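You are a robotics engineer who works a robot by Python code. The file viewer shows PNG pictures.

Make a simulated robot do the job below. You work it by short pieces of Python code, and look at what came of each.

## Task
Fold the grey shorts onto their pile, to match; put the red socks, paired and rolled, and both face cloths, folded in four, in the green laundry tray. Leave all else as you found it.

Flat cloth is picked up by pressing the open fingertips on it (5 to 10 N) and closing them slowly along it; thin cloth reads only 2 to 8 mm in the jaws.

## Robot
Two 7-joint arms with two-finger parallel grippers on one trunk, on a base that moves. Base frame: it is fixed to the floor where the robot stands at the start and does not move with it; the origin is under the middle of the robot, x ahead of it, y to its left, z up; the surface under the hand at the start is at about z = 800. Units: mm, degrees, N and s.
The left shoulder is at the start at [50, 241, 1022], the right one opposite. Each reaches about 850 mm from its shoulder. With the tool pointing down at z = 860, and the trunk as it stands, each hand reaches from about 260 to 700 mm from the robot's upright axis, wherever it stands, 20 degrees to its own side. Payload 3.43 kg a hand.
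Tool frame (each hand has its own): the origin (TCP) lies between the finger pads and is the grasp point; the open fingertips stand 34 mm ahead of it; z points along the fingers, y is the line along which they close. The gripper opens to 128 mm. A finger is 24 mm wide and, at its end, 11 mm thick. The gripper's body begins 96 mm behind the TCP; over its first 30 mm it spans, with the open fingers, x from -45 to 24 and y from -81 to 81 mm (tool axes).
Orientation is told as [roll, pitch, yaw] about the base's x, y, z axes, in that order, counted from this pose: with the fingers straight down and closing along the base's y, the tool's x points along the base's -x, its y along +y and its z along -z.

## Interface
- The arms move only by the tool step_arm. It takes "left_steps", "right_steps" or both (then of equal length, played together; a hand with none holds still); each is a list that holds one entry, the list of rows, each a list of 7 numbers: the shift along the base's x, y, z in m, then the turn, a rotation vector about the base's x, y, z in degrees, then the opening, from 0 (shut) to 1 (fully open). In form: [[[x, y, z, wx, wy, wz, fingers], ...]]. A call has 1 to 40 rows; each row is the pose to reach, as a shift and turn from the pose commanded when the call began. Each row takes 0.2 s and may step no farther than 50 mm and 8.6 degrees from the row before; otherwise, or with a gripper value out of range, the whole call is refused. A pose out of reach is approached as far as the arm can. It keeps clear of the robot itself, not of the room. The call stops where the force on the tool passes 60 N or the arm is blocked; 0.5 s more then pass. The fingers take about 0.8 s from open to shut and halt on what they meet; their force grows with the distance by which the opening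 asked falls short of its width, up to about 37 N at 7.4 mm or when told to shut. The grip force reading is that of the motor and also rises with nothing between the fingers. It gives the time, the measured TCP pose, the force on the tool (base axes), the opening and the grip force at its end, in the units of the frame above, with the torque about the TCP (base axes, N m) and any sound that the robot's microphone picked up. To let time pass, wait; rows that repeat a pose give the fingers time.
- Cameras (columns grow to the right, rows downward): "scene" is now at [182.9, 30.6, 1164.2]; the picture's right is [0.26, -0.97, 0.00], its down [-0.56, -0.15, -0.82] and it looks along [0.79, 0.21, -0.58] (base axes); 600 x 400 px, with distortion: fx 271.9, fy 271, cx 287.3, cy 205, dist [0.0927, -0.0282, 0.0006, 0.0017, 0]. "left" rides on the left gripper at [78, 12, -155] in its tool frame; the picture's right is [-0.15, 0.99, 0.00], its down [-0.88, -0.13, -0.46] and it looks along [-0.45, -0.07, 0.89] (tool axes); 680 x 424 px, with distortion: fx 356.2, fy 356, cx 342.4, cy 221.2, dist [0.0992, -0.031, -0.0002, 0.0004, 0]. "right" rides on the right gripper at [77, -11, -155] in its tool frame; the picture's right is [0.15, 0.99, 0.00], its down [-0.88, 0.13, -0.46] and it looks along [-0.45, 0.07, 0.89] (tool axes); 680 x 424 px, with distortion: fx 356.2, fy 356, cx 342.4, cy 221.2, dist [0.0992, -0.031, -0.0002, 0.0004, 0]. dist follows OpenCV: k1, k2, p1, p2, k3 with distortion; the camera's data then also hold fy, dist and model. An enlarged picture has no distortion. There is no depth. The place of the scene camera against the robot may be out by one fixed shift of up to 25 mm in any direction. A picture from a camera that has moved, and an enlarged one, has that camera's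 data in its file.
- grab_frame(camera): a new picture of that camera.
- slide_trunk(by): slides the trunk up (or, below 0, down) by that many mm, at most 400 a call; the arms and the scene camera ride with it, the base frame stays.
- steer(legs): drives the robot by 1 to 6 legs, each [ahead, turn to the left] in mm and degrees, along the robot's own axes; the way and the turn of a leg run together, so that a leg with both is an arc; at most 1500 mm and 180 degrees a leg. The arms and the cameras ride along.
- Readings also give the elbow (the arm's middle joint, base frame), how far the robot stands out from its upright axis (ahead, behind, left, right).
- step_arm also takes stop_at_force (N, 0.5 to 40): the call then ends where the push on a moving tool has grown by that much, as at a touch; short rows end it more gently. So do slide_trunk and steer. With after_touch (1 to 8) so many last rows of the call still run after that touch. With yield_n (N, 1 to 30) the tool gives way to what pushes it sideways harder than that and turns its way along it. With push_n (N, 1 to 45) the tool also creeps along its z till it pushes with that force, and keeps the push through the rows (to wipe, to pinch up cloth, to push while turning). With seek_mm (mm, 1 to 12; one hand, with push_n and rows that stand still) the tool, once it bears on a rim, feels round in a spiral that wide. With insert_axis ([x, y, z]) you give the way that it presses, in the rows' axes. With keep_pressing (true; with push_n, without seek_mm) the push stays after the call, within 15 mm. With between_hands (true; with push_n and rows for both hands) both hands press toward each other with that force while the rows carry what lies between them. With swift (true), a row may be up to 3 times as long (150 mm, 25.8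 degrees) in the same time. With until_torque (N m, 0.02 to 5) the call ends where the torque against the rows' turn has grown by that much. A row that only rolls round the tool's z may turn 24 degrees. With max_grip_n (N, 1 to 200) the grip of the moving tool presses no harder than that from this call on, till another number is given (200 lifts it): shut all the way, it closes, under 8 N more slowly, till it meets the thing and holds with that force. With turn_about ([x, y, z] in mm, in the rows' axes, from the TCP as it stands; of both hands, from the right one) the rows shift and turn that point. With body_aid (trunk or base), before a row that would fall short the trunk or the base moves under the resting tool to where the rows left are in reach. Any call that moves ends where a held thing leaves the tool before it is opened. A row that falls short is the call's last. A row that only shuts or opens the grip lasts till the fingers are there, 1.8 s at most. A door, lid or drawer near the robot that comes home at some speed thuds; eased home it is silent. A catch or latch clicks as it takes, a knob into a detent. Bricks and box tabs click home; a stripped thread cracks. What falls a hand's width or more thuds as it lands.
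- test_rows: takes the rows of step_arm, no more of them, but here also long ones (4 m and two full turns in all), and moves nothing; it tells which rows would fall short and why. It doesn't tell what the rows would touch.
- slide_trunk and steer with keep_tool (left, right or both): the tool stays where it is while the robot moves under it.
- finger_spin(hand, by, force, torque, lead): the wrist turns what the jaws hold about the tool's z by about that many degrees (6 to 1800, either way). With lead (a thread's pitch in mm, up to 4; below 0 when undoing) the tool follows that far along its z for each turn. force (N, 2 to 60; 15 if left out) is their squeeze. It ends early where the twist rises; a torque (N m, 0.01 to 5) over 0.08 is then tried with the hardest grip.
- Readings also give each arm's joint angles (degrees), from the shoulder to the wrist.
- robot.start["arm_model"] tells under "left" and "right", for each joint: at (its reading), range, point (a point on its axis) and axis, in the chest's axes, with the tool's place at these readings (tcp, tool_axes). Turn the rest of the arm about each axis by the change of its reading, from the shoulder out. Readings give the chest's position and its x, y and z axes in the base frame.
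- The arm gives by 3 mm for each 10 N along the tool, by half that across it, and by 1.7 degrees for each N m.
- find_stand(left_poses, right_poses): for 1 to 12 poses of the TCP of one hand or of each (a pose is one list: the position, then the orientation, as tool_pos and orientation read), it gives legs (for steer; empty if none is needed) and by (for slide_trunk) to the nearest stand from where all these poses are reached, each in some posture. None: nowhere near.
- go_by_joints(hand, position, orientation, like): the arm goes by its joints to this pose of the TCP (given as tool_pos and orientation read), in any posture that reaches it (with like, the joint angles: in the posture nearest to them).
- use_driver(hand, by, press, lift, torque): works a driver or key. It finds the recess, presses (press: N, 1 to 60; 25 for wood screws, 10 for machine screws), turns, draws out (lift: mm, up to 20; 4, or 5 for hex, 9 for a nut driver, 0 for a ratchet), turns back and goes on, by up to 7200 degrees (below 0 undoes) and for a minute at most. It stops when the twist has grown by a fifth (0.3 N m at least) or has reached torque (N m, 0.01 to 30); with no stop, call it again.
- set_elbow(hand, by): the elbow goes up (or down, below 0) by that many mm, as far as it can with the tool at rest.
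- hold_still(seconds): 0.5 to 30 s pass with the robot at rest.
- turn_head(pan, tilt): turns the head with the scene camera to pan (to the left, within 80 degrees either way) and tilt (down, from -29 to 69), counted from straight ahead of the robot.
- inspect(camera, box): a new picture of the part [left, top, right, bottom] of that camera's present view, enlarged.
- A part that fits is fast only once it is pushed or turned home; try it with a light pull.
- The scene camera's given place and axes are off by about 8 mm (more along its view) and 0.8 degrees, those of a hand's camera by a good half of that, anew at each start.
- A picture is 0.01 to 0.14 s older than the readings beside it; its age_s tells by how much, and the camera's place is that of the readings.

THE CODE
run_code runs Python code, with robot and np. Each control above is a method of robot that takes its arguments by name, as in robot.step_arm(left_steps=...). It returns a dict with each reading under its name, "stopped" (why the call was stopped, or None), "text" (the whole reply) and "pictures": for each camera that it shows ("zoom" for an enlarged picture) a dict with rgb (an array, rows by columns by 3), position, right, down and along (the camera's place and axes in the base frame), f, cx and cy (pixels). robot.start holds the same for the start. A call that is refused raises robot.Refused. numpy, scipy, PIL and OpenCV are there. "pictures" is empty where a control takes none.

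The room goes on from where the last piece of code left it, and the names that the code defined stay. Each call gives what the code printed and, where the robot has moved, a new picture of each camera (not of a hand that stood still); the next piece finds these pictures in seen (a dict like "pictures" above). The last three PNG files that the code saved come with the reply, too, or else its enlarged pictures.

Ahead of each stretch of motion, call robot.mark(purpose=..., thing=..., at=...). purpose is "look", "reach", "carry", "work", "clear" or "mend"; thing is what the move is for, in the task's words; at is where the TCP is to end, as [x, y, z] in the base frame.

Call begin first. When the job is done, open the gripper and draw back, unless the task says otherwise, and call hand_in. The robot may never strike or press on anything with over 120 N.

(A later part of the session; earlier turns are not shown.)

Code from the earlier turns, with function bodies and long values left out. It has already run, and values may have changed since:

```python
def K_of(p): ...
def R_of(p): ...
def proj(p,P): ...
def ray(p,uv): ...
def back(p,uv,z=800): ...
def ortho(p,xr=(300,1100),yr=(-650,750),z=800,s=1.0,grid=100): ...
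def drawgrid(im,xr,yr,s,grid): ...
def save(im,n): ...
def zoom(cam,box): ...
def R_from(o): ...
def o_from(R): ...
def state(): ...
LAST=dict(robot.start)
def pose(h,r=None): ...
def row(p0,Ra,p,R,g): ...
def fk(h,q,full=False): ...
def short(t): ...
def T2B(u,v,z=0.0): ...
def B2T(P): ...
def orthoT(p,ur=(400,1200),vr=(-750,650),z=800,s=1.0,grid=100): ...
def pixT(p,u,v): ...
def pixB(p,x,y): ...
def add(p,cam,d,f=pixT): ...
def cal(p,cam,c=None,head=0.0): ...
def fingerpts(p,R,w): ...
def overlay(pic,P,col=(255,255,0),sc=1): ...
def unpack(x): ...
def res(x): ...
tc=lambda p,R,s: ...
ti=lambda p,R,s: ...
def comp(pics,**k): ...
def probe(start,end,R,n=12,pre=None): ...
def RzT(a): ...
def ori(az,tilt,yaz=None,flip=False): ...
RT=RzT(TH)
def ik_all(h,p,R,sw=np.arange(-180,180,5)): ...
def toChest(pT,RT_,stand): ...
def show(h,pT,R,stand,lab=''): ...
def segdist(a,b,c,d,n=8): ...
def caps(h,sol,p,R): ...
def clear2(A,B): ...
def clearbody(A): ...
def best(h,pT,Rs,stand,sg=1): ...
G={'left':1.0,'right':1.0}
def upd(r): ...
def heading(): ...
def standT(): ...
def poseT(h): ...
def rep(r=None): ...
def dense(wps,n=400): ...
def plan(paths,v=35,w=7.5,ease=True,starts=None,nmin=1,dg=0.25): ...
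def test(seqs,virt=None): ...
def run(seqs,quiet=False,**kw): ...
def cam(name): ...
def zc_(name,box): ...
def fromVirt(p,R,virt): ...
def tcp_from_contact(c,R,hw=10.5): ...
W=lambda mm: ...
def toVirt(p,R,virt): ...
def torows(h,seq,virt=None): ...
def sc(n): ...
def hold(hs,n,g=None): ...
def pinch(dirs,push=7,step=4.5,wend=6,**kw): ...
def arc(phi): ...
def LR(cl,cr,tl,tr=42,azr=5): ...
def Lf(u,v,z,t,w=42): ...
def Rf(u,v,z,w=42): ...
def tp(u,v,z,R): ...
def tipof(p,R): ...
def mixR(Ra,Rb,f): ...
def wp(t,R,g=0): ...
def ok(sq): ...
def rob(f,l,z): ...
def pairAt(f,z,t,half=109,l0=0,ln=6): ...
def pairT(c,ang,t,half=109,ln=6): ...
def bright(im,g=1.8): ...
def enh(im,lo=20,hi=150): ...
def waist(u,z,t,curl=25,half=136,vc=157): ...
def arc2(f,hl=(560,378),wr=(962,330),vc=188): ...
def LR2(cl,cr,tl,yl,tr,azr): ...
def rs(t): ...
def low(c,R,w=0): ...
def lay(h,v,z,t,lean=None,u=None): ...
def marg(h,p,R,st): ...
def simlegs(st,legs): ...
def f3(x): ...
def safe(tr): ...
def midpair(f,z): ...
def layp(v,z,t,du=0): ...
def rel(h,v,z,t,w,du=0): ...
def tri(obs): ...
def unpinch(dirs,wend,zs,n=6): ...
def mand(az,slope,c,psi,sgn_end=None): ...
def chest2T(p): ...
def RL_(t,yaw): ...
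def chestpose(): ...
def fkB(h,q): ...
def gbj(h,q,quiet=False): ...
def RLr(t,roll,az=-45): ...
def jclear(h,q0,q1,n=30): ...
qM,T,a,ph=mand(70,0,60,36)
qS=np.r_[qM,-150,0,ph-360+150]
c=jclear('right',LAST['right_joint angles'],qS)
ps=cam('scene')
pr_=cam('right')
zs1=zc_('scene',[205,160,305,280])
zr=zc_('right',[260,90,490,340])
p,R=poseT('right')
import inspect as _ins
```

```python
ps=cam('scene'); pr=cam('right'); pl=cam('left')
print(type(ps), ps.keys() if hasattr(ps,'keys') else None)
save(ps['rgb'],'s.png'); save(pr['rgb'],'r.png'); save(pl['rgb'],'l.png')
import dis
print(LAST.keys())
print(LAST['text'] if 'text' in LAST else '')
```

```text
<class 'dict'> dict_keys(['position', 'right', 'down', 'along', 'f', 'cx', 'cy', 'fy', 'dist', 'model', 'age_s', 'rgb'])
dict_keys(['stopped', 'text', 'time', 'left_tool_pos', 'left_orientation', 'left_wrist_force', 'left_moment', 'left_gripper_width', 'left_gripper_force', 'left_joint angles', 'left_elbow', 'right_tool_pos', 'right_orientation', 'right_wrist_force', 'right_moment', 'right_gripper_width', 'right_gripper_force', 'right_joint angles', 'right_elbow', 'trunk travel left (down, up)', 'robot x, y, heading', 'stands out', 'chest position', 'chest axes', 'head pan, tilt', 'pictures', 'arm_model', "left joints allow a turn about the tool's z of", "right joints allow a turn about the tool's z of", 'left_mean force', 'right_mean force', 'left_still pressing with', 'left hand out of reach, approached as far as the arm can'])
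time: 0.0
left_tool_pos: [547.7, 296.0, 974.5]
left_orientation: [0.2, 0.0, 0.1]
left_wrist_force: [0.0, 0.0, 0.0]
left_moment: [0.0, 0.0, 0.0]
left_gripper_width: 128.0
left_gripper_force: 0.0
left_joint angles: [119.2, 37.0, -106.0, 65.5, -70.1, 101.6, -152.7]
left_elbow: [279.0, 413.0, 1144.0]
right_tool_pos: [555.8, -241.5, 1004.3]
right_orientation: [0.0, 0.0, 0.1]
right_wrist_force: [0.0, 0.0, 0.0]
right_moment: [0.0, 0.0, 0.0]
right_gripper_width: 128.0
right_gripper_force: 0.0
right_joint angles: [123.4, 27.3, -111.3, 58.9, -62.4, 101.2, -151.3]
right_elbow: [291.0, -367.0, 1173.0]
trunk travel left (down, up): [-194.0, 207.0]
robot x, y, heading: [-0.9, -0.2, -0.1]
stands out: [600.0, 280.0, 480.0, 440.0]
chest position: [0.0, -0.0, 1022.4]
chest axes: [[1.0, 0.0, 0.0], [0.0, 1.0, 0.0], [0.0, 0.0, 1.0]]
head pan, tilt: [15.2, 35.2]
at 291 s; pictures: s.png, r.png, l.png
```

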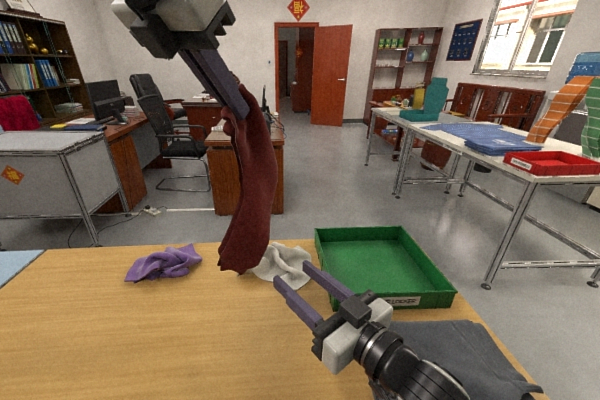

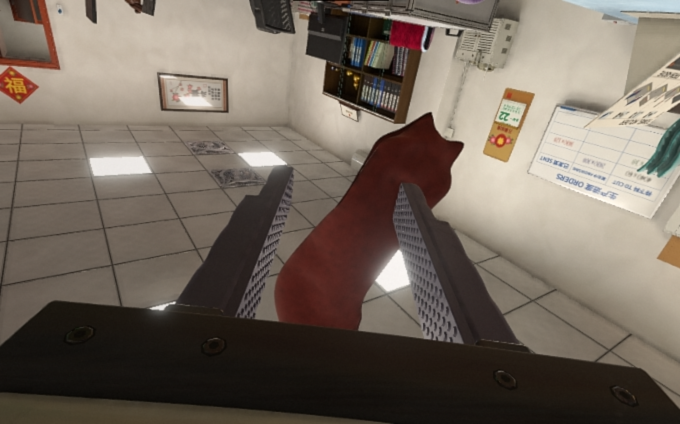

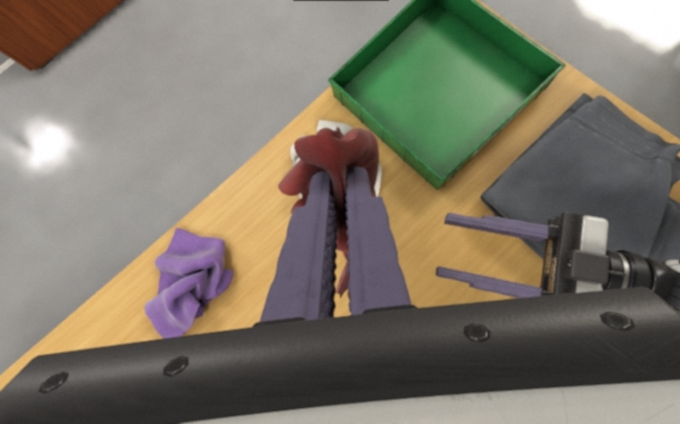

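```python
from scipy.spatial.transform import Rotation as Rot
def RLs(phi,t,l=0):
    c,s=np.cos(np.radians(phi)),np.sin(np.radians(phi)); T=np.radians(t)
    z=np.array([c*np.sin(T),s*np.sin(T),-np.cos(T)]); x=np.array([c*np.cos(T),s*np.cos(T),np.sin(T)])
    R=np.column_stack([x,np.cross(z,x),z])
    return Rot.from_rotvec(np.radians(l)*np.array([c,s,0])).as_matrix()@R
pR,RR=poseT('right'); tipR=pR+34*RR[:,2]
a_=RR[:,2].copy(); a_[2]=0; a_/=np.linalg.norm(a_); n_=np.array([-a_[1],a_[0],0]); ez=np.array([0,0,1.])
def M(a,n,z): return tipR+a*a_+n*n_+z*ez
print(tipR,a_)
path=[wp(M(42,-16,286),RLs(-102,38)), wp(M(-33,-16,286),RLs(-102,38)),
      wp(M(60,-20,215),RLs(-125,35,15)), wp(M(60,-22,140),RLs(-140,35,20)), wp(M(0,-28,75),RLs(-146,15,20)),
      wp(M(-5,25,35),RLs(-146,10,45)), wp(M(15,0,-15),RLs(-146,0,0))]
st=standT()
for p in path: show('left',p[0],p[1],st)
sq=plan({'left':path})
print(type(sq), {k:(type(v),len(v)) for k,v in sq.items()}); print(sq['left'][0])
print(ok(sq))
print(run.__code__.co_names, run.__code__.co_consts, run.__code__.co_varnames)
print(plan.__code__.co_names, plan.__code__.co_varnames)
```

```text
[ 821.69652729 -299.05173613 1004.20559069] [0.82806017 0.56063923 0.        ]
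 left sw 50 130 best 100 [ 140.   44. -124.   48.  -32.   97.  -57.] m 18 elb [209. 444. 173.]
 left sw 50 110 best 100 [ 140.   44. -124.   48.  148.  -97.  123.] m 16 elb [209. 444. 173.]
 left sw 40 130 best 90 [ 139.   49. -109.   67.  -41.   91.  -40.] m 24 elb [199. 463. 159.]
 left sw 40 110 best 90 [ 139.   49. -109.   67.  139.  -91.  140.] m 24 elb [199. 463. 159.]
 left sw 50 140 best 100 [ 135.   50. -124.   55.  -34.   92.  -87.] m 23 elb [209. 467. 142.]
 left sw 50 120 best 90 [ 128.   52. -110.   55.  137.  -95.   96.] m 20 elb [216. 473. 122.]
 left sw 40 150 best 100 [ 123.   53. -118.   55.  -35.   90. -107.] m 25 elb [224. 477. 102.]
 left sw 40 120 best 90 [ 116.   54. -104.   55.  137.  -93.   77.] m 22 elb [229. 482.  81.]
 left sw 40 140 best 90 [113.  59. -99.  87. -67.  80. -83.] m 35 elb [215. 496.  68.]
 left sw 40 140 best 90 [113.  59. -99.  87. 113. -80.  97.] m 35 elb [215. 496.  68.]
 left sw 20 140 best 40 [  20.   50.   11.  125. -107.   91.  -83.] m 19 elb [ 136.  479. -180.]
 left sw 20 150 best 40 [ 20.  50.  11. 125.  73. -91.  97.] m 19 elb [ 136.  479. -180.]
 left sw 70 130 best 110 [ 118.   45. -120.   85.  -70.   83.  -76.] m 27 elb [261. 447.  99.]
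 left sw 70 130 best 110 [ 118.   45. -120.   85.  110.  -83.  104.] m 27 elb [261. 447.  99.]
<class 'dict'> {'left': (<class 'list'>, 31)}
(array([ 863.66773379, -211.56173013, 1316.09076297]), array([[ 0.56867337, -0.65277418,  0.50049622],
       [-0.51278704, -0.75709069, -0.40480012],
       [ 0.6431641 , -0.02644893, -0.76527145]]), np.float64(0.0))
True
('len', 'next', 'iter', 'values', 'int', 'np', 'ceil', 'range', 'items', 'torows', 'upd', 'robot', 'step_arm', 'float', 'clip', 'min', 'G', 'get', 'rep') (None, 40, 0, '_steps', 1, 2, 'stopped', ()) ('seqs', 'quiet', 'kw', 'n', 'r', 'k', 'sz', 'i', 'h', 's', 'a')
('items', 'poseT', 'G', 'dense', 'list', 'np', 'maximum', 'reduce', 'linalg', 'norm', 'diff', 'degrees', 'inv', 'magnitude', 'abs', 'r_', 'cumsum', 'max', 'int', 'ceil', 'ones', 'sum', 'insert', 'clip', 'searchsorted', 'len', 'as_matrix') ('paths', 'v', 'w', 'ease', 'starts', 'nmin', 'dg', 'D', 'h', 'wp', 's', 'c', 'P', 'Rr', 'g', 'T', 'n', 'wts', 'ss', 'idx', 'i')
at 291 s; pictures: scene
```

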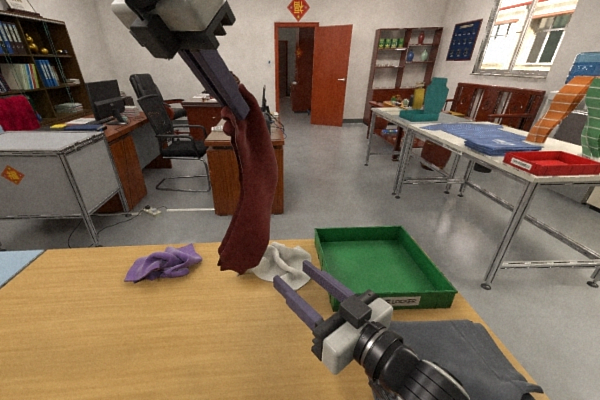

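```python
def mk(purpose,thing,pT): robot.mark(purpose=purpose,thing=thing,at=[float(x) for x in RT@np.array(pT,float)])
sq=plan({'left':[path[0]]},v=14,w=5)
assert ok(sq)
mk('carry','red socks',path[0][0])
r=run(sq)
upd(robot.hold_still(seconds=1.0))
ps=cam('scene'); pr=cam('right'); pl=cam('left')
save(ps['rgb'],'s.png'); save(pr['rgb'],'r.png'); save(pl['rgb'],'l.png')
```

```text
t=294.3 stand=[ 238.9 -220.8  -36.5  169.3]
  left tcp [ 869.7 -268.6 1316.9] tip [ 865.3 -288.9 1290. ] tilt 38 az -102 yaz 168 F [-0.6 -0.3 -0.4] w 7.1 gf 15.3 q [128, 46, -94, 47, -51, 104, -50]
  right tcp [ 793.5 -318.4 1004.2] tip [ 821.6 -299.3 1004.2] tilt 90 az 34 yaz 124 F [-1.6  2.1  1.1] w 59.8 gf 0.2 q [55, 5, -79, 79, -156, 0, -149]
  TEXT: ["left joints allow a turn about the tool's z of: [120.0, -230.0]"]
at 296 s; pictures: scene, right, left, s.png, r.png, l.png
```

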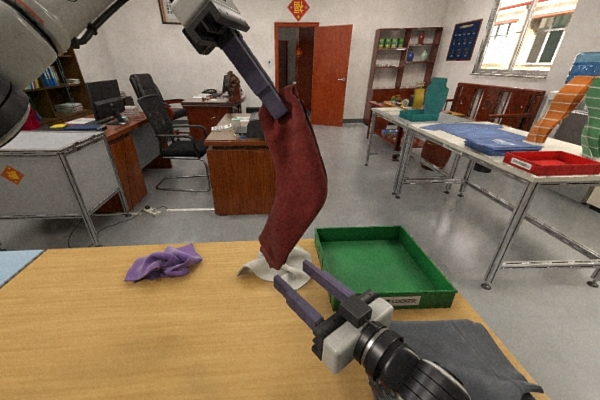

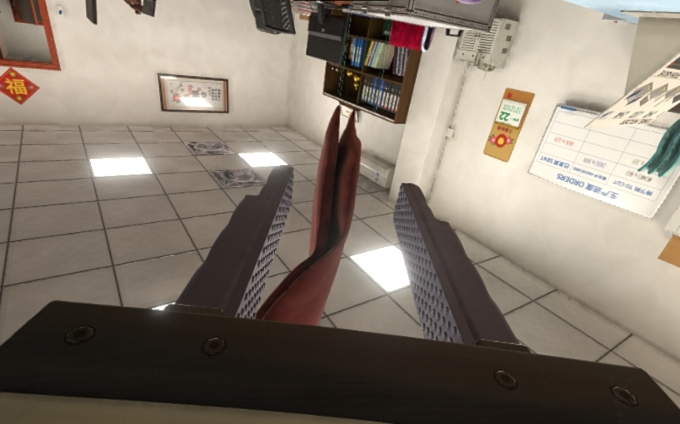

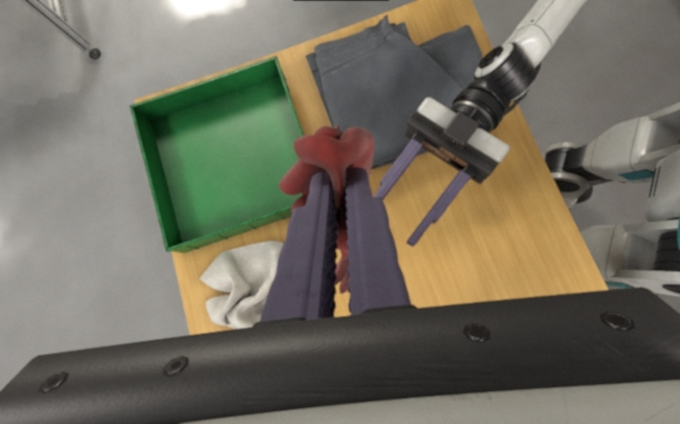

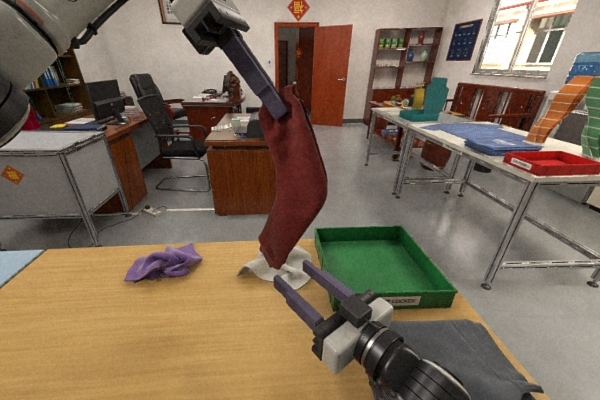

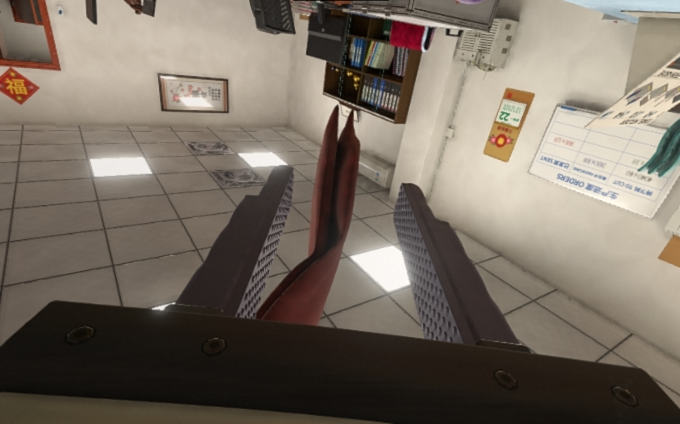

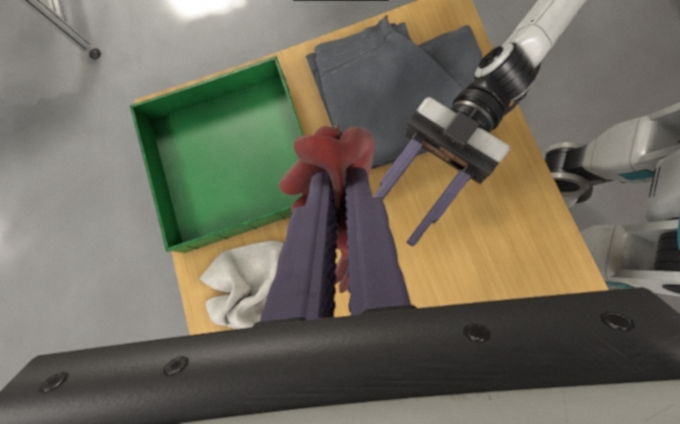

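```python
z1=zc_('scene',[230,210,350,290]); z2=zc_('right',[250,90,430,300])
save(z1['rgb'],'z1.png'); save(z2['rgb'],'z2.png')
def toM(P): d=np.array(P)-tipR; return np.round([d@a_,d@n_,d[2]],1)
def onplane(p,uv,n0=0):
    A=back(p,uv,z=900); B=back(p,uv,z=1100)
    A=np.array(A,float);B=np.array(B,float)
    t=(n0-(A-tipR)@n_)/((B-A)@n_); return A+t*(B-A)
print(z1['rgb'].shape,z2['rgb'].shape)
print(proj(ps,M(0,35,0)),proj(ps,M(0,-35,0)))
for uv in [(260,236),(261,252),(270,267),(279,269),(300,240),(326,198),(327,175),(276,195)]:
    print(uv,toM(onplane(ps,uv,0)),toM(onplane(ps,uv,-20)))
```

```text
(396, 600, 3) (423, 680, 3)
[[380.51938543 310.68118818]] [[412.92383726 297.29640588]]
Traceback (most recent call last):
  File "code96", line 12, in <module>
    print(uv,toM(onplane(ps,uv,0)),toM(onplane(ps,uv,-20)))
             ~~~^^^^^^^^^^^^^^^^^^
  File "code96", line 4, in toM
    def toM(P): d=np.array(P)-tipR; return np.round([d@a_,d@n_,d[2]],1)
                                                               ~^^^
IndexError: index 2 is out of bounds for axis 0 with size 1
at 296 s; pictures: z1.png, z2.png
```

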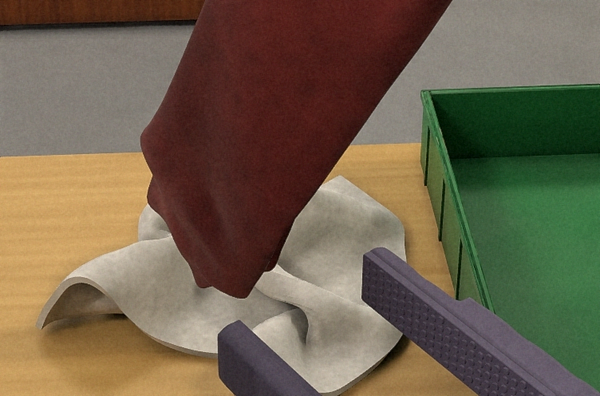

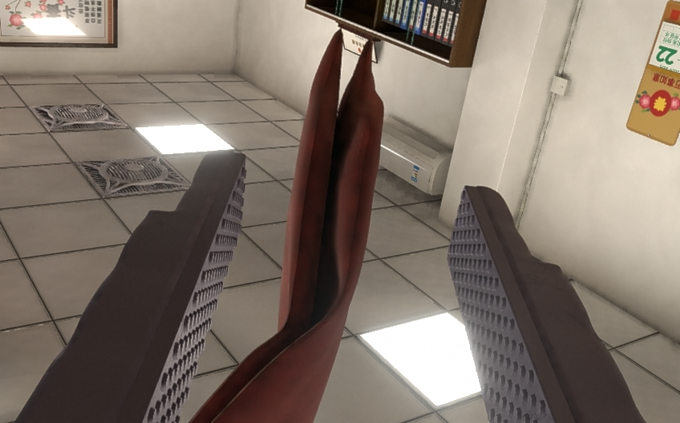

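```python
def projT(p,P): return np.array(proj(p,RT@np.array(P,float))).reshape(-1)
def backT(p,uv,z=800): return RT.T@np.array(back(p,uv,z=z),float).reshape(-1)
def onplane(p,uv,n0=0):
    A=backT(p,uv,900); B=backT(p,uv,1100)
    t=(n0-(A-tipR)@n_)/((B-A)@n_); return A+t*(B-A)
print(projT(z1,M(0,30,12)),projT(z1,M(0,-30,12)))
for uv in [(140,140),(148,200),(200,287),(245,298),(277,262),(295,220)]:
    print(uv,toM(onplane(z1,uv,0)))
for uv in [(326,198),(327,175),(276,195),(300,90),(262,115)]:
    print(uv,toM(onplane(ps,uv,-10)),toM(onplane(ps,uv,-30)))
print(tri([(z1,(200,287)),(z2,(340,30))]))
```

```text
[229.56657698 314.51148205] [351.50035281 251.43081222]
(140, 140) [108.7  -0.   19.1]
(148, 200) [104.7  -0.  -11.2]
(200, 287) [ 64.9   0.  -34.4]
(245, 298) [ 31.5   0.  -17.6]
(277, 262) [ 9.8 -0.  15.5]
(295, 220) [-1.3  0.  42.7]
(326, 198) [-74.4 -10.  185.1] [-55.8 -30.  171.9]
(327, 175) [-72.9 -10.  220.5] [-54.1 -30.  209.9]
(276, 195) [ 50.9 -10.  142.7] [ 79.  -30.  126.3]
(300, 90) [-10.1 -10.  324.9] [ 13.4 -30.  322.2]
(262, 115) [ 87.6 -10.  279.6] [118.5 -30.  273.6]
(array([ 880.6, -264.8,  968. ]), [2.9, 2.9])
at 296 s; pictures: none, as the robot has not moved
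```

```python
p1=wp(M(42-75,-12,283),RLs(-102,38))
sq=plan({'left':[p1]},v=10,w=5)
assert ok(sq)
mk('carry','red socks',p1[0])
r=run(sq,quiet=True)
pR,RR=poseT('right')
sq=plan({'right':[(pR,RR,0.0)]},dg=0.08,ease=False,nmin=5)
mk('reach','red socks',pR)
r=run(sq)
z1=zc_('scene',[220,130,400,330]); save(z1['rgb'],'z1.png')
```

```text
t=301.3 stand=[ 238.9 -220.8  -36.5  170.6]
  left tcp [ 805.5 -306.5 1314.1] tip [ 801.1 -327.  1287.3] tilt 38 az -102 yaz 168 F [ 0.3 -0.3  0.7] w 7.1 gf 15.6 q [130, 51, -94, 68, -49, 94, -36]
  right tcp [ 793.6 -318.5 1004.1] tip [ 821.8 -299.5 1004.1] tilt 90 az 34 yaz 124 F [-1.9  1.7  1.2] w 3.9 gf 37.3 q [55, 5, -79, 78, -156, 0, -150]
  TEXT: ["right joints allow a turn about the tool's z of: [360.0, -30.0]"]
at 302 s; pictures: scene, right, left, z1.png
```

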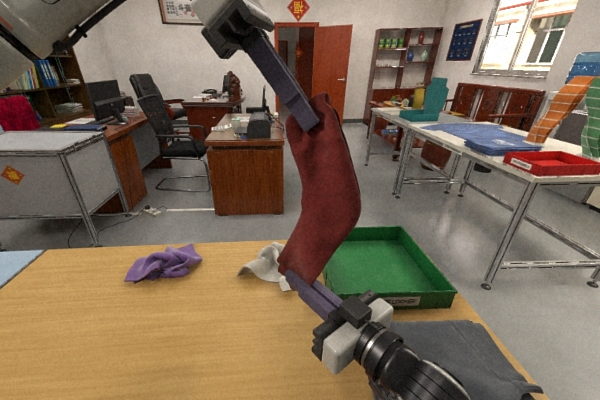

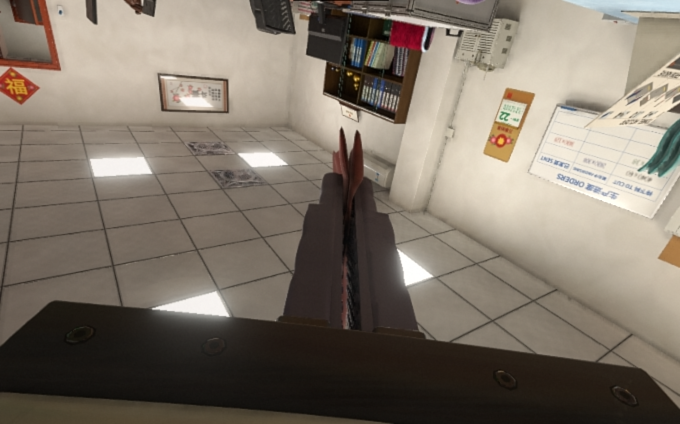

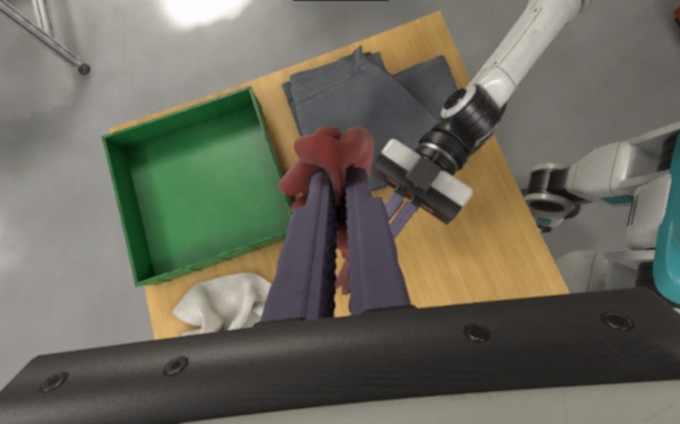

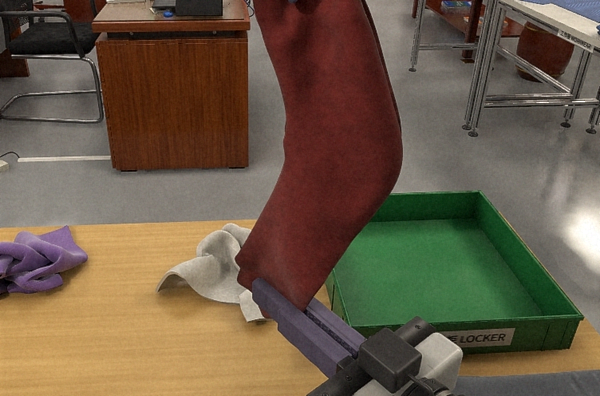

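```python
def windrows(th0,th1,keys,step=12):
    # keys: list of (theta,(a,n,z),(phi,t,l))
    pL,RL=poseT('left'); pR,RR=poseT('right')
    n=int(round((th1-th0)/step)); L=[];Rr=[]
    ths=[k[0] for k in keys]
    for i in range(1,n+1):
        th=th0+(th1-th0)*i/n
        pos=[np.interp(th,ths,[k[1][j] for k in keys]) for j in range(3)]
        o=[np.interp(th,ths,[k[2][j] for k in keys]) for j in range(3)]
        p,R,_=wp(M(*pos),RLs(*o))
        L.append([float(x) for x in list(RT@(p-pL)/1000)+list(RT@Rot.from_matrix(R@RL.T).as_rotvec(degrees=True))+[0]])
        Rr.append([0.,0.,0.]+[float(x) for x in (RT@RR[:,2])*(th-th0)]+[0.])
    return L,Rr
keys=[(0,(-33,-12,283),(-102,38,0)),(36,(10,-14,272),(-110,38,4)),(72,(50,-16,248),(-118,38,9)),(108,(75,-17,222),(-125,38,14)),(180,(79,-18,194),(-136,36,20))]
L,Rr=windrows(0,180,keys)
t=robot.test_rows(left_steps=[L],right_steps=[Rr]); print(t['text'])
```

```text
every row is in reach
at 302 s; pictures: scene
```

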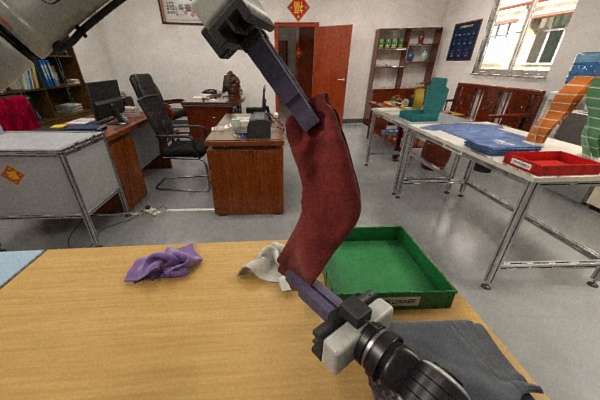

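```python
mk('work','red socks',wp(M(79,-18,194),RLs(-136,36,20))[0])
r=upd(robot.step_arm(left_steps=[L],right_steps=[Rr])); rep(r)
z1=zc_('scene',[200,150,380,330]); save(z1['rgb'],'z1.png')
```

```text
t=304.9 stand=[ 238.9 -220.7  -36.5  169.7]
  left tcp [ 904.6 -249.  1223.8] tip [ 896.7 -269.6 1198. ] tilt 41 az -111 yaz 134 F [ 0.1 -2.5  0.8] w 6.9 gf 18.0 q [114, 50, -89, 44, -52, 103, -99]
  right tcp [ 793.4 -318.3 1004.1] tip [ 821.5 -299.1 1004. ] tilt 90 az 34 yaz -56 F [-1.9  1.9  0.5] w 3.9 gf 37.1 q [41, 0, -59, 78, -97, 16, -47]
  TEXT: ["left joints allow a turn about the tool's z of: [70.0, -280.0]", "right joints allow a turn about the tool's z of: [150.0, -210.0]"]
at 305 s; pictures: scene, right, left, z1.png
```

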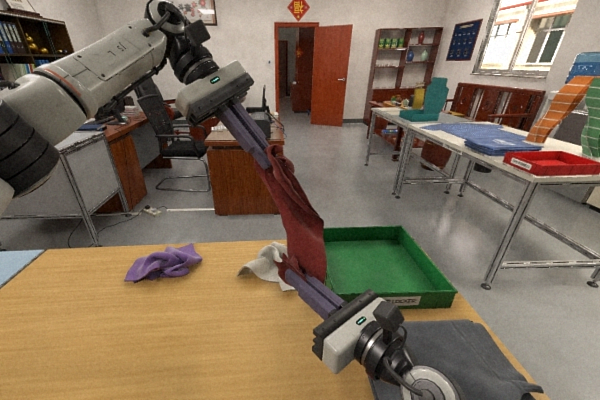

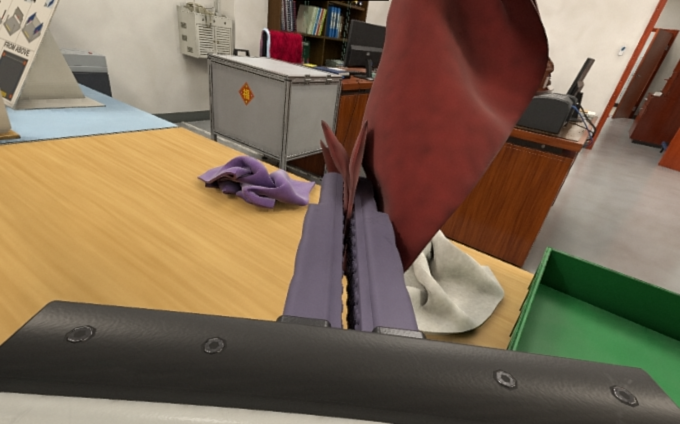

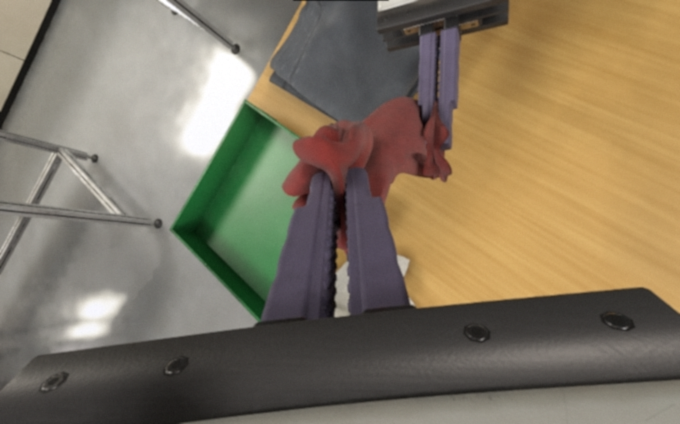

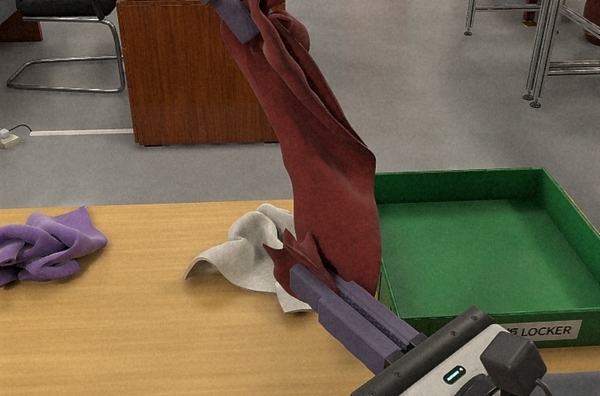

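```python
ps=cam('scene'); pr=cam('right'); pl=cam('left')
z2=zc_('right',[280,0,620,290]); z3=zc_('left',[300,70,480,210])
save(z2['rgb'],'z2.png'); save(z3['rgb'],'z3.png')
P,e=tri([(z1,(375,155)),(pr,(548,55))]); print('heel',toM(P),e)
for uv in [(283,165),(295,215),(381,260),(375,292),(375,155)]:
    print(uv,[toM(onplane(z1,uv,n)) for n in (-15,-35)])
print('elbow',RT.T@np.array(LAST['right_elbow']))
keys=[(180,(79,-18,194),(-136,36,20)),(360,(79,-20,128),(-140,36,22))]
L,Rr=windrows(180,360,keys)
t=robot.test_rows(left_steps=[L],right_steps=[Rr]); print(t['text'])
keys2=keys+[(450,(25,-22,105),(-146,25,22)),(540,(-10,-24,60),(-146,15,22))]
L2,Rr2=windrows(180,540,keys2)
t=robot.test_rows(left_steps=[L2],right_steps=[Rr2]); print(t['text'])
```

```text
heel [  1.8 -86.3  83.1] [3.2, 3.2]
(283, 165) [array([ 39.1, -15. ,  83.3]), array([ 65.8, -35. ,  62.8])]
(295, 215) [array([ 21.9, -15. ,  39.9]), array([ 47.3, -35. ,  16.1])]
(381, 260) [array([-82.6, -15. ,  59.2]), array([-64.9, -35. ,  36.9])]
(375, 292) [array([-79.4, -15. ,  25.2]), array([-61.5, -35. ,   0.3])]
(375, 155) [array([-68.5, -15. , 143.9]), array([-49.8, -35. , 127.9])]
elbow [ 319.84062674 -555.66894234  965.        ]
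every row is in reach
every row is in reach
at 305 s; pictures: scene, right, z2.png, z3.png
```

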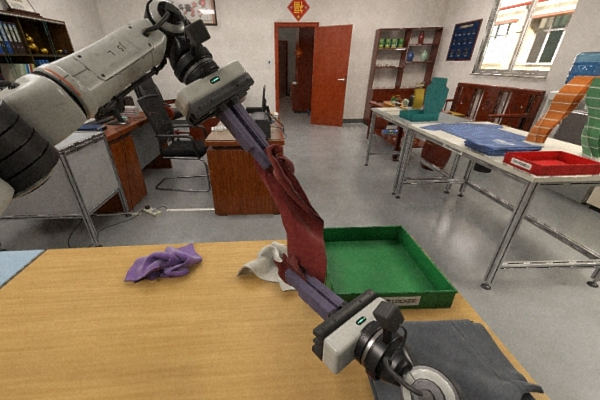

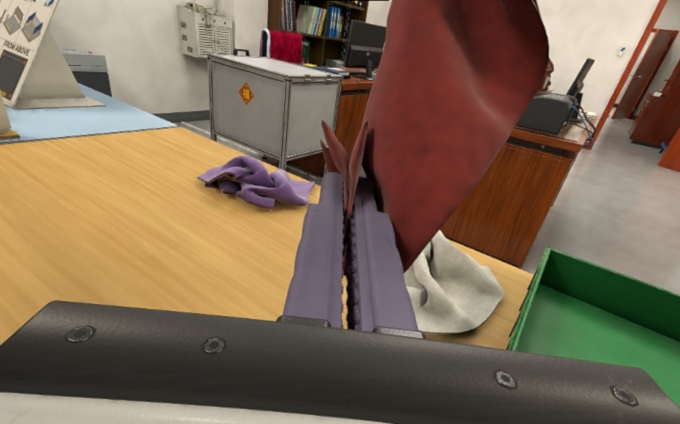

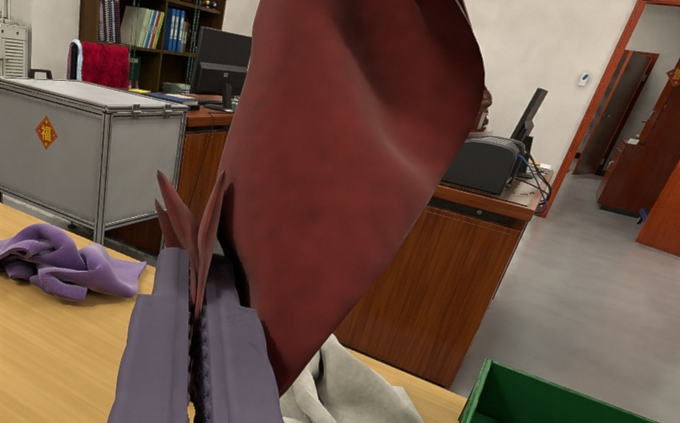

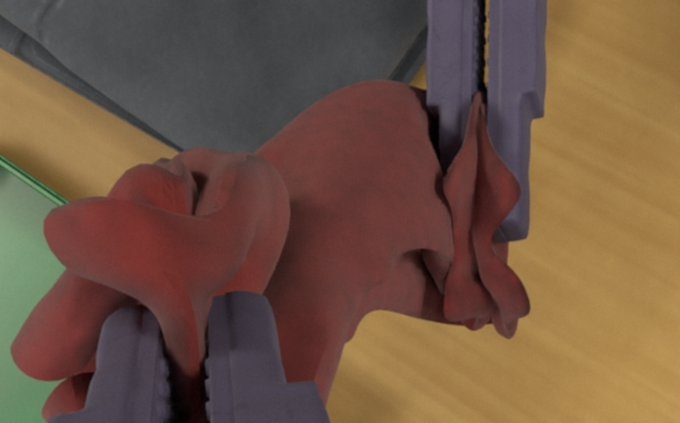

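```python
keys=[(180,(79,-18,194),(-136,36,20)),(270,(48,-14,178),(-144,32,18)),(360,(18,-10,160),(-150,28,16))]
L,Rr=windrows(180,360,keys)
t=robot.test_rows(left_steps=[L],right_steps=[Rr]); print(t['text'])
assert 'every row is in reach' in t['text']
mk('work','red socks',wp(M(*keys[-1][1]),RLs(*keys[-1][2]))[0])
r=upd(robot.step_arm(left_steps=[L],right_steps=[Rr])); rep(r)
print('elbow',RT.T@np.array(LAST['right_elbow']))
z1=zc_('scene',[220,170,380,330]); save(z1['rgb'],'z1.png')
```

```text
every row is in reach
t=309.0 stand=[ 238.9 -220.8  -36.5  170.6]
  left tcp [ 852.4 -283.2 1192.6] tip [ 842.8 -298.3 1163.7] tilt 32 az -122 yaz 120 F [ 0.3 -2.6 -1.3] w 6.7 gf 17.4 q [114, 50, -93, 59, -53, 101, -99]
  right tcp [ 793.6 -318.5 1004.6] tip [ 821.5 -299.2 1004.6] tilt 90 az 35 yaz 125 F [-1.1  2.8  2.6] w 3.9 gf 36.7 q [28, -12, -38, 78, -109, 34, 122]
  TEXT: ["left joints allow a turn about the tool's z of: [70.0, -280.0]", "right joints allow a turn about the tool's z of: [20.0, -300.0]"]
elbow [ 307.95588429 -477.08298369  935.        ]
at 309 s; pictures: scene, right, left, z1.png
```

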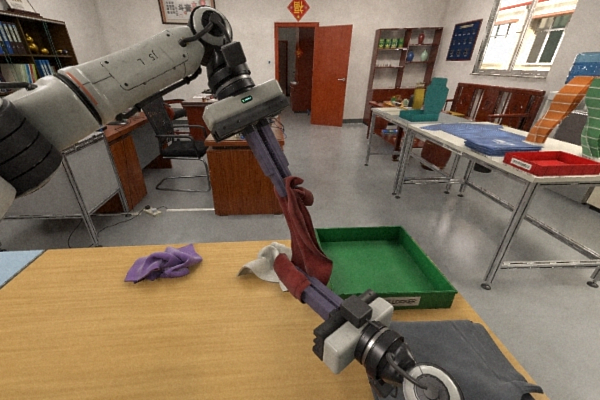

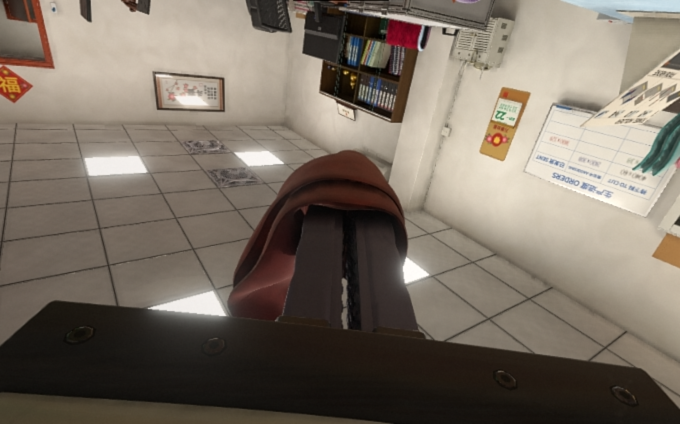

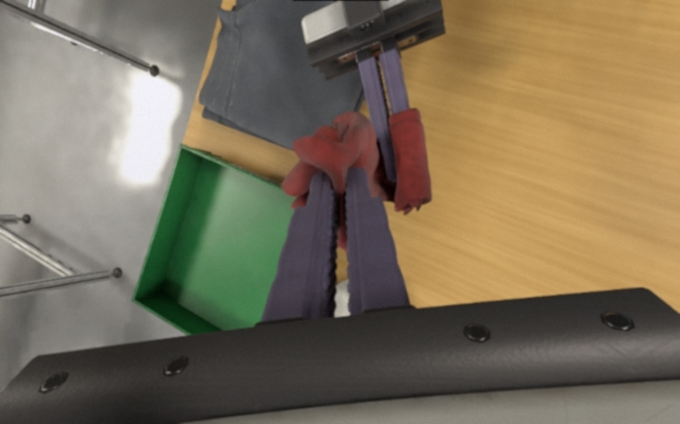

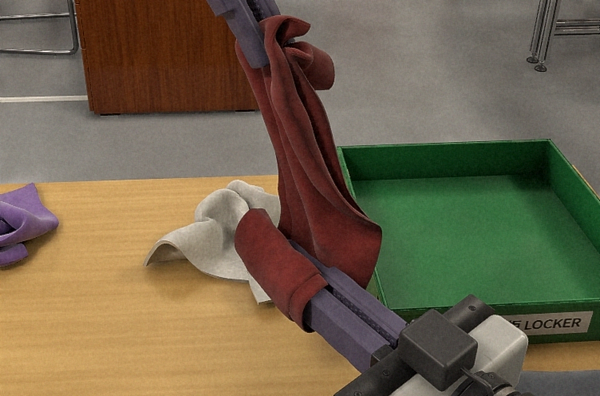

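```python
pR,RR=poseT('right')
for tot in (60,120,180,240,300):
    rows=[[0.,0.,0.]+[float(x) for x in (RT@RR[:,2])*th]+[0.] for th in np.arange(12,tot+1,12)]
    print(tot,robot.test_rows(right_steps=[rows])['text'])
am=robot.start['arm_model']['right']
print([ (j['range']) for j in (am['joints'] if isinstance(am,dict) and 'joints' in am else [])] or am)
st=standT()
pc,Rc=toChest(pR,RR,st)
S=ik_all('right',pc,Rc)
print(type(S),len(S))
for s in S[:80]: print(s if not isinstance(s,tuple) else [np.round(x,0) for x in s])
```

```text
9.]), np.int64(0), np.float64(6.0)]
[array([  25.,  -17.,  -32.,   77., -112.,   39.,  118.]), array([ 190., -142., -259.]), array([ 428.,   28., -189.]), np.int64(0), np.float64(6.0)]
[array([ 27., -14., -35.,  77.,  70., -36., -60.]), array([ 199., -154., -258.]), array([ 428.,   28., -189.]), np.int64(5), np.float64(9.0)]
[array([  27.,  -14.,  -35.,   77., -110.,   36.,  120.]), array([ 199., -154., -258.]), array([ 428.,   28., -189.]), np.int64(5), np.float64(9.0)]
[array([ 29., -12., -39.,  77.,  72., -33., -59.]), array([ 208., -166., -256.]), array([ 428.,   28., -189.]), np.int64(10), np.float64(11.0)]
[array([  29.,  -12.,  -39.,   77., -108.,   33.,  121.]), array([ 208., -166., -256.]), array([ 428.,   28., -189.]), np.int64(10), np.float64(11.0)]
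[array([ 31.,  -9., -42.,  77.,  75., -30., -57.]), array([ 218., -177., -253.]), array([ 428.,   28., -189.]), np.int64(15), np.float64(14.0)]
[array([  31.,   -9.,  -42.,   77., -105.,   30.,  123.]), array([ 218., -177., -253.]), array([ 428.,   28., -189.]), np.int64(15), np.float64(14.0)]
[array([ 33.,  -7., -46.,  77.,  77., -27., -55.]), array([ 228., -188., -249.]), array([ 428.,   28., -189.]), np.int64(20), np.float64(16.0)]
[array([  33.,   -7.,  -46.,   77., -103.,   27.,  125.]), array([ 228., -188., -249.]), array([ 428.,   28., -189.]), np.int64(20), np.float64(16.0)]
[array([ 35.,  -5., -50.,  77.,  80., -24., -54.]), array([ 238., -198., -244.]), array([ 428.,   28., -189.]), np.int64(25), np.float64(18.0)]
[array([  35.,   -5.,  -50.,   77., -100.,   24.,  126.]), array([ 238., -198., -244.]), array([ 428.,   28., -189.]), np.int64(25), np.float64(18.0)]
[array([ 38.,  -3., -53.,  77.,  82., -21., -52.]), array([ 248., -208., -237.]), array([ 428.,   28., -189.]), np.int64(30), np.float64(20.0)]
[array([ 38.,  -3., -53.,  77., -98.,  21., 128.]), array([ 248., -208., -237.]), array([ 428.,   28., -189.]), np.int64(30), np.float64(20.0)]
[array([ 40.,  -1., -57.,  77.,  85., -18., -51.]), array([ 258., -217., -230.]), array([ 428.,   28., -189.]), np.int64(35), np.float64(22.0)]
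[array([ 40.,  -1., -57.,  77., -95.,  18., 129.]), array([ 258., -217., -230.]), array([ 428.,   28., -189.]), np.int64(35), np.float64(22.0)]
[array([ 43.,   0., -61.,  77.,  89., -14., -51.]), array([ 268., -224., -221.]), array([ 428.,   28., -189.]), np.int64(40), np.float64(23.0)]
[array([ 43.,   0., -61.,  77., -91.,  14., 129.]), array([ 268., -224., -221.]), array([ 428.,   28., -189.]), np.int64(40), np.float64(23.0)]
[array([ 46.,   2., -65.,  77.,  93., -11., -51.]), array([ 277., -231., -211.]), array([ 428.,   28., -189.]), np.int64(45), np.float64(25.0)]
[array([ 46.,   2., -65.,  77., -87.,  11., 129.]), array([ 277., -231., -211.]), array([ 428.,   28., -189.]), np.int64(45), np.float64(25.0)]
[array([ 48.,   3., -69.,  77.,  98.,  -8., -53.]), array([ 287., -237., -201.]), array([ 428.,   28., -189.]), np.int64(50), np.float64(26.0)]
[array([ 48.,   3., -69.,  77., -82.,   8., 127.]), array([ 287., -237., -201.]), array([ 428.,   28., -189.]), np.int64(50), np.float64(26.0)]
[array([ 51.,   4., -73.,  77., 109.,  -5., -59.]), array([ 296., -242., -190.]), array([ 428.,   28., -189.]), np.int64(55), np.float64(27.0)]
[array([ 51.,   4., -73.,  77., -71.,   5., 121.]), array([ 296., -242., -190.]), array([ 428.,   28., -189.]), np.int64(55), np.float64(27.0)]
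[array([ 54.,   5., -77.,  77., 141.,  -2., -88.]), array([ 305., -246., -178.]), array([ 428.,   28., -189.]), np.int64(60), np.float64(23.0)]
[array([ 54.,   5., -77.,  77., -39.,   2.,  92.]), array([ 305., -246., -178.]), array([ 428.,   28., -189.]), np.int64(60), np.float64(28.0)]
[array([  57.,    5.,  -82.,   77., -135.,   -3., -168.]), array([ 313., -249., -165.]), array([ 428.,   28., -189.]), np.int64(65), np.float64(4.0)]
[array([ 57.,   5., -82.,  77.,  45.,   3.,  12.]), array([ 313., -249., -165.]), array([ 428.,   28., -189.]), np.int64(65), np.float64(28.0)]
[array([  60.,    5.,  -86.,   77., -107.,   -5.,  168.]), array([ 321., -251., -152.]), array([ 428.,   28., -189.]), np.int64(70), np.float64(4.0)]
[array([ 60.,   5., -86.,  77.,  73.,   5., -12.]), array([ 321., -251., -152.]), array([ 428.,   28., -189.]), np.int64(70), np.float64(28.0)]
[array([ 63.,   6., -90.,  77., -98.,  -8., 162.]), array([ 328., -251., -139.]), array([ 428.,   28., -189.]), np.int64(75), np.float64(10.0)]
[array([ 63.,   6., -90.,  77.,  82.,   8., -18.]), array([ 328., -251., -139.]), array([ 428.,   28., -189.]), np.int64(75), np.float64(29.0)]
[array([ 67.,   5., -94.,  77., -92., -12., 161.]), array([ 334., -251., -125.]), array([ 428.,   28., -189.]), np.int64(80), np.float64(11.0)]
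[array([ 67.,   5., -94.,  77.,  88.,  12., -19.]), array([ 334., -251., -125.]), array([ 428.,   28., -189.]), np.int64(80), np.float64(28.0)]
[array([ 70.,   5., -98.,  77., -88., -15., 161.]), array([ 340., -249., -111.]), array([ 428.,   28., -189.]), np.int64(85), np.float64(11.0)]
[array([ 70.,   5., -98.,  77.,  92.,  15., -19.]), array([ 340., -249., -111.]), array([ 428.,   28., -189.]), np.int64(85), np.float64(28.0)]
[array([  73.,    4., -103.,   77.,  -85.,  -18.,  161.]), array([ 345., -246.,  -97.]), array([ 428.,   28., -189.]), np.int64(90), np.float64(11.0)]
[array([  73.,    4., -103.,   77.,   95.,   18.,  -19.]), array([ 345., -246.,  -97.]), array([ 428.,   28., -189.]), np.int64(90), np.float64(27.0)]
[array([  76.,    4., -107.,   77.,  -82.,  -21.,  162.]), array([ 349., -242.,  -83.]), array([ 428.,   28., -189.]), np.int64(95), np.float64(10.0)]
[array([  76.,    4., -107.,   77.,   98.,   21.,  -18.]), array([ 349., -242.,  -83.]), array([ 428.,   28., -189.]), np.int64(95), np.float64(27.0)]
[array([  79.,    3., -111.,   77.,  -80.,  -24.,  164.]), array([ 353., -237.,  -68.]), array([ 428.,   28., -189.]), np.int64(100), np.float64(8.0)]
[array([  79.,    3., -111.,   77.,  100.,   24.,  -16.]), array([ 353., -237.,  -68.]), array([ 428.,   28., -189.]), np.int64(100), np.float64(26.0)]
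[array([  81.,    2., -115.,   77.,  -77.,  -27.,  165.]), array([ 356., -231.,  -55.]), array([ 428.,   28., -189.]), np.int64(105), np.float64(7.0)]
[array([  81.,    2., -115.,   77.,  103.,   27.,  -15.]), array([ 356., -231.,  -55.]), array([ 428.,   28., -189.]), np.int64(105), np.float64(25.0)]
[array([  84.,    0., -119.,   77.,  -75.,  -30.,  167.]), array([ 357., -224.,  -41.]), array([ 428.,   28., -189.]), np.int64(110), np.float64(5.0)]
[array([  84.,    0., -119.,   77.,  105.,   30.,  -13.]), array([ 357., -224.,  -41.]), array([ 428.,   28., -189.]), np.int64(110), np.float64(23.0)]
[array([  87.,   -1., -123.,   77.,  -72.,  -33.,  168.]), array([ 358., -216.,  -28.]), array([ 428.,   28., -189.]), np.int64(115), np.float64(4.0)]
[array([  87.,   -1., -123.,   77.,  108.,   33.,  -12.]), array([ 358., -216.,  -28.]), array([ 428.,   28., -189.]), np.int64(115), np.float64(22.0)]
[array([  89.,   -3., -127.,   77.,  -70.,  -36.,  170.]), array([ 358., -208.,  -16.]), array([ 428.,   28., -189.]), np.int64(120), np.float64(2.0)]
[array([  89.,   -3., -127.,   77.,  110.,   36.,  -10.]), array([ 358., -208.,  -16.]), array([ 428.,   28., -189.]), np.int64(120), np.float64(20.0)]
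[array([  92.,   -5., -130.,   77.,  113.,   39.,   -8.]), array([ 358., -198.,   -4.]), array([ 428.,   28., -189.]), np.int64(125), np.float64(17.0)]
[array([  94.,   -7., -134.,   77.,  115.,   42.,   -6.]), array([ 356., -188.,    8.]), array([ 428.,   28., -189.]), np.int64(130), np.float64(13.0)]
[array([  96.,   -9., -138.,   77.,  117.,   45.,   -4.]), array([ 353., -177.,   18.]), array([ 428.,   28., -189.]), np.int64(135), np.float64(9.0)]
[array([  98.,  -12., -141.,   77.,  120.,   48.,   -2.]), array([ 350., -166.,   28.]), array([ 428.,   28., -189.]), np.int64(140), np.float64(6.0)]
[array([ 100.,  -14., -145.,   77.,  122.,   51.,    0.]), array([ 346., -154.,   36.]), array([ 428.,   28., -189.]), np.int64(145), np.float64(2.0)]
at 309 s; pictures: scene
```

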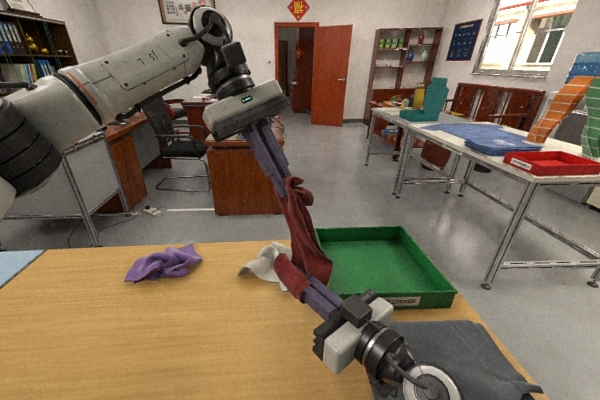

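```python
for tot in (60,120,180,240,300):
    rows=[[0.,0.,0.]+[float(x) for x in (RT@RR[:,2])*th]+[0.] for th in np.arange(12,tot+1,12)]
    print(tot,robot.test_rows(right_steps=[rows])['text'])
print(str(am)[:900])
```

```text
60 every row is in reach
120 every row is in reach
180 every row is in reach
240 right hand would fall short: row 17, 18, 19 (row 17: joint 7 at its end (1 is at the shoulder); short by 0.0 mm and 9.0 degrees; another posture of the arm reaches the last pose; with body_aid the robot looks for a place from which the rows are in reach)
300 right hand would fall short: row 17, 18, 19, 24, 25 (row 17: joint 7 at its end (1 is at the shoulder); short by 0.0 mm and 9.0 degrees; another posture of the arm reaches the last pose; with body_aid the robot looks for a place from which the rows are in reach)
{'at': [123.44, 27.29, -111.35, 58.9, -62.37, 101.24, -151.3], 'range': [[-66.0, 170.0], [-23.0, 147.0], [-147.0, 147.0], [2.0, 144.0], [-164.0, 164.0], [-115.0, 115.0], [-172.0, 172.0]], 'point': [[50.0, -176.7, 0.0], [50.0, -241.1, 0.0], [119.0, -283.8, 45.5], [291.0, -366.7, 150.4], [380.5, -337.8, 178.2], [556.0, -241.5, 217.8], [555.9, -241.5, 162.8]], 'axis': [[0.0, -1.0, 0.0], [0.551, 0.0, -0.8345], [0.7416, -0.4584, 0.4897], [-0.374, 0.3235, 0.8692], [0.8599, 0.472, 0.1943], [-0.4812, 0.8766, 0.0003], [-0.0007, -0.0001, -1.0]], 'slides': [False, False, False, False, False, False, False], 'tcp': [555.8, -241.5, -18.2], 'tool_axes': [[-1.0, -0.0011, 0.0007], [-0.0011, 1.0, -0.0001], [-0.0007, -0.0001, -1.0]]}
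at 309 s; pictures: scene
```

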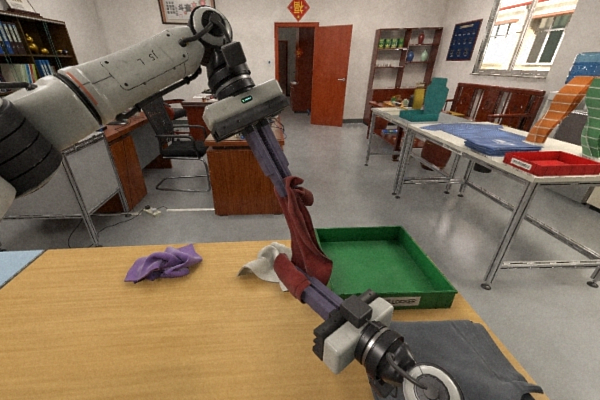

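```python
keys=[(360,(18,-10,160),(-150,28,16)),(450,(-2,-12,127),(-150,22,18)),(540,(-14,-12,88),(-150,16,20))]
L,Rr=windrows(360,540,keys)
t=robot.test_rows(left_steps=[L],right_steps=[Rr]); print(t['text'])
assert 'every row is in reach' in t['text']
mk('work','red socks',wp(M(*keys[-1][1]),RLs(*keys[-1][2]))[0])
r=upd(robot.step_arm(left_steps=[L],right_steps=[Rr])); rep(r)
print('elbow',RT.T@np.array(LAST['right_elbow']))
z1=zc_('scene',[230,190,370,330]); save(z1['rgb'],'z1.png')
```

```text
every row is in reach
t=314.7 stand=[ 238.9 -220.7  -36.5  170. ]
  left tcp [ 819.4 -301.6 1123.4] tip [ 816.7 -316.  1092.7] tilt 26 az -101 yaz 120 F [ 0.6 -0.6 -0.3] w 6.7 gf 17.4 q [112, 60, -95, 89, -65, 83, -86]
  right tcp [ 793.3 -318.3 1004.6] tip [ 821.2 -298.9 1004.7] tilt 90 az 35 yaz -55 F [-1.2  0.9  0.7] w 4.1 gf 37.0 q [63, 6, -89, 78, 84, 8, 160]
  TEXT: ["left joints allow a turn about the tool's z of: [90.0, -270.0]", "right joints allow a turn about the tool's z of: [10.0, -360.0]"]
elbow [ 353.48747903 -619.71493622 1052.        ]
at 315 s; pictures: scene, right, left, z1.png
```

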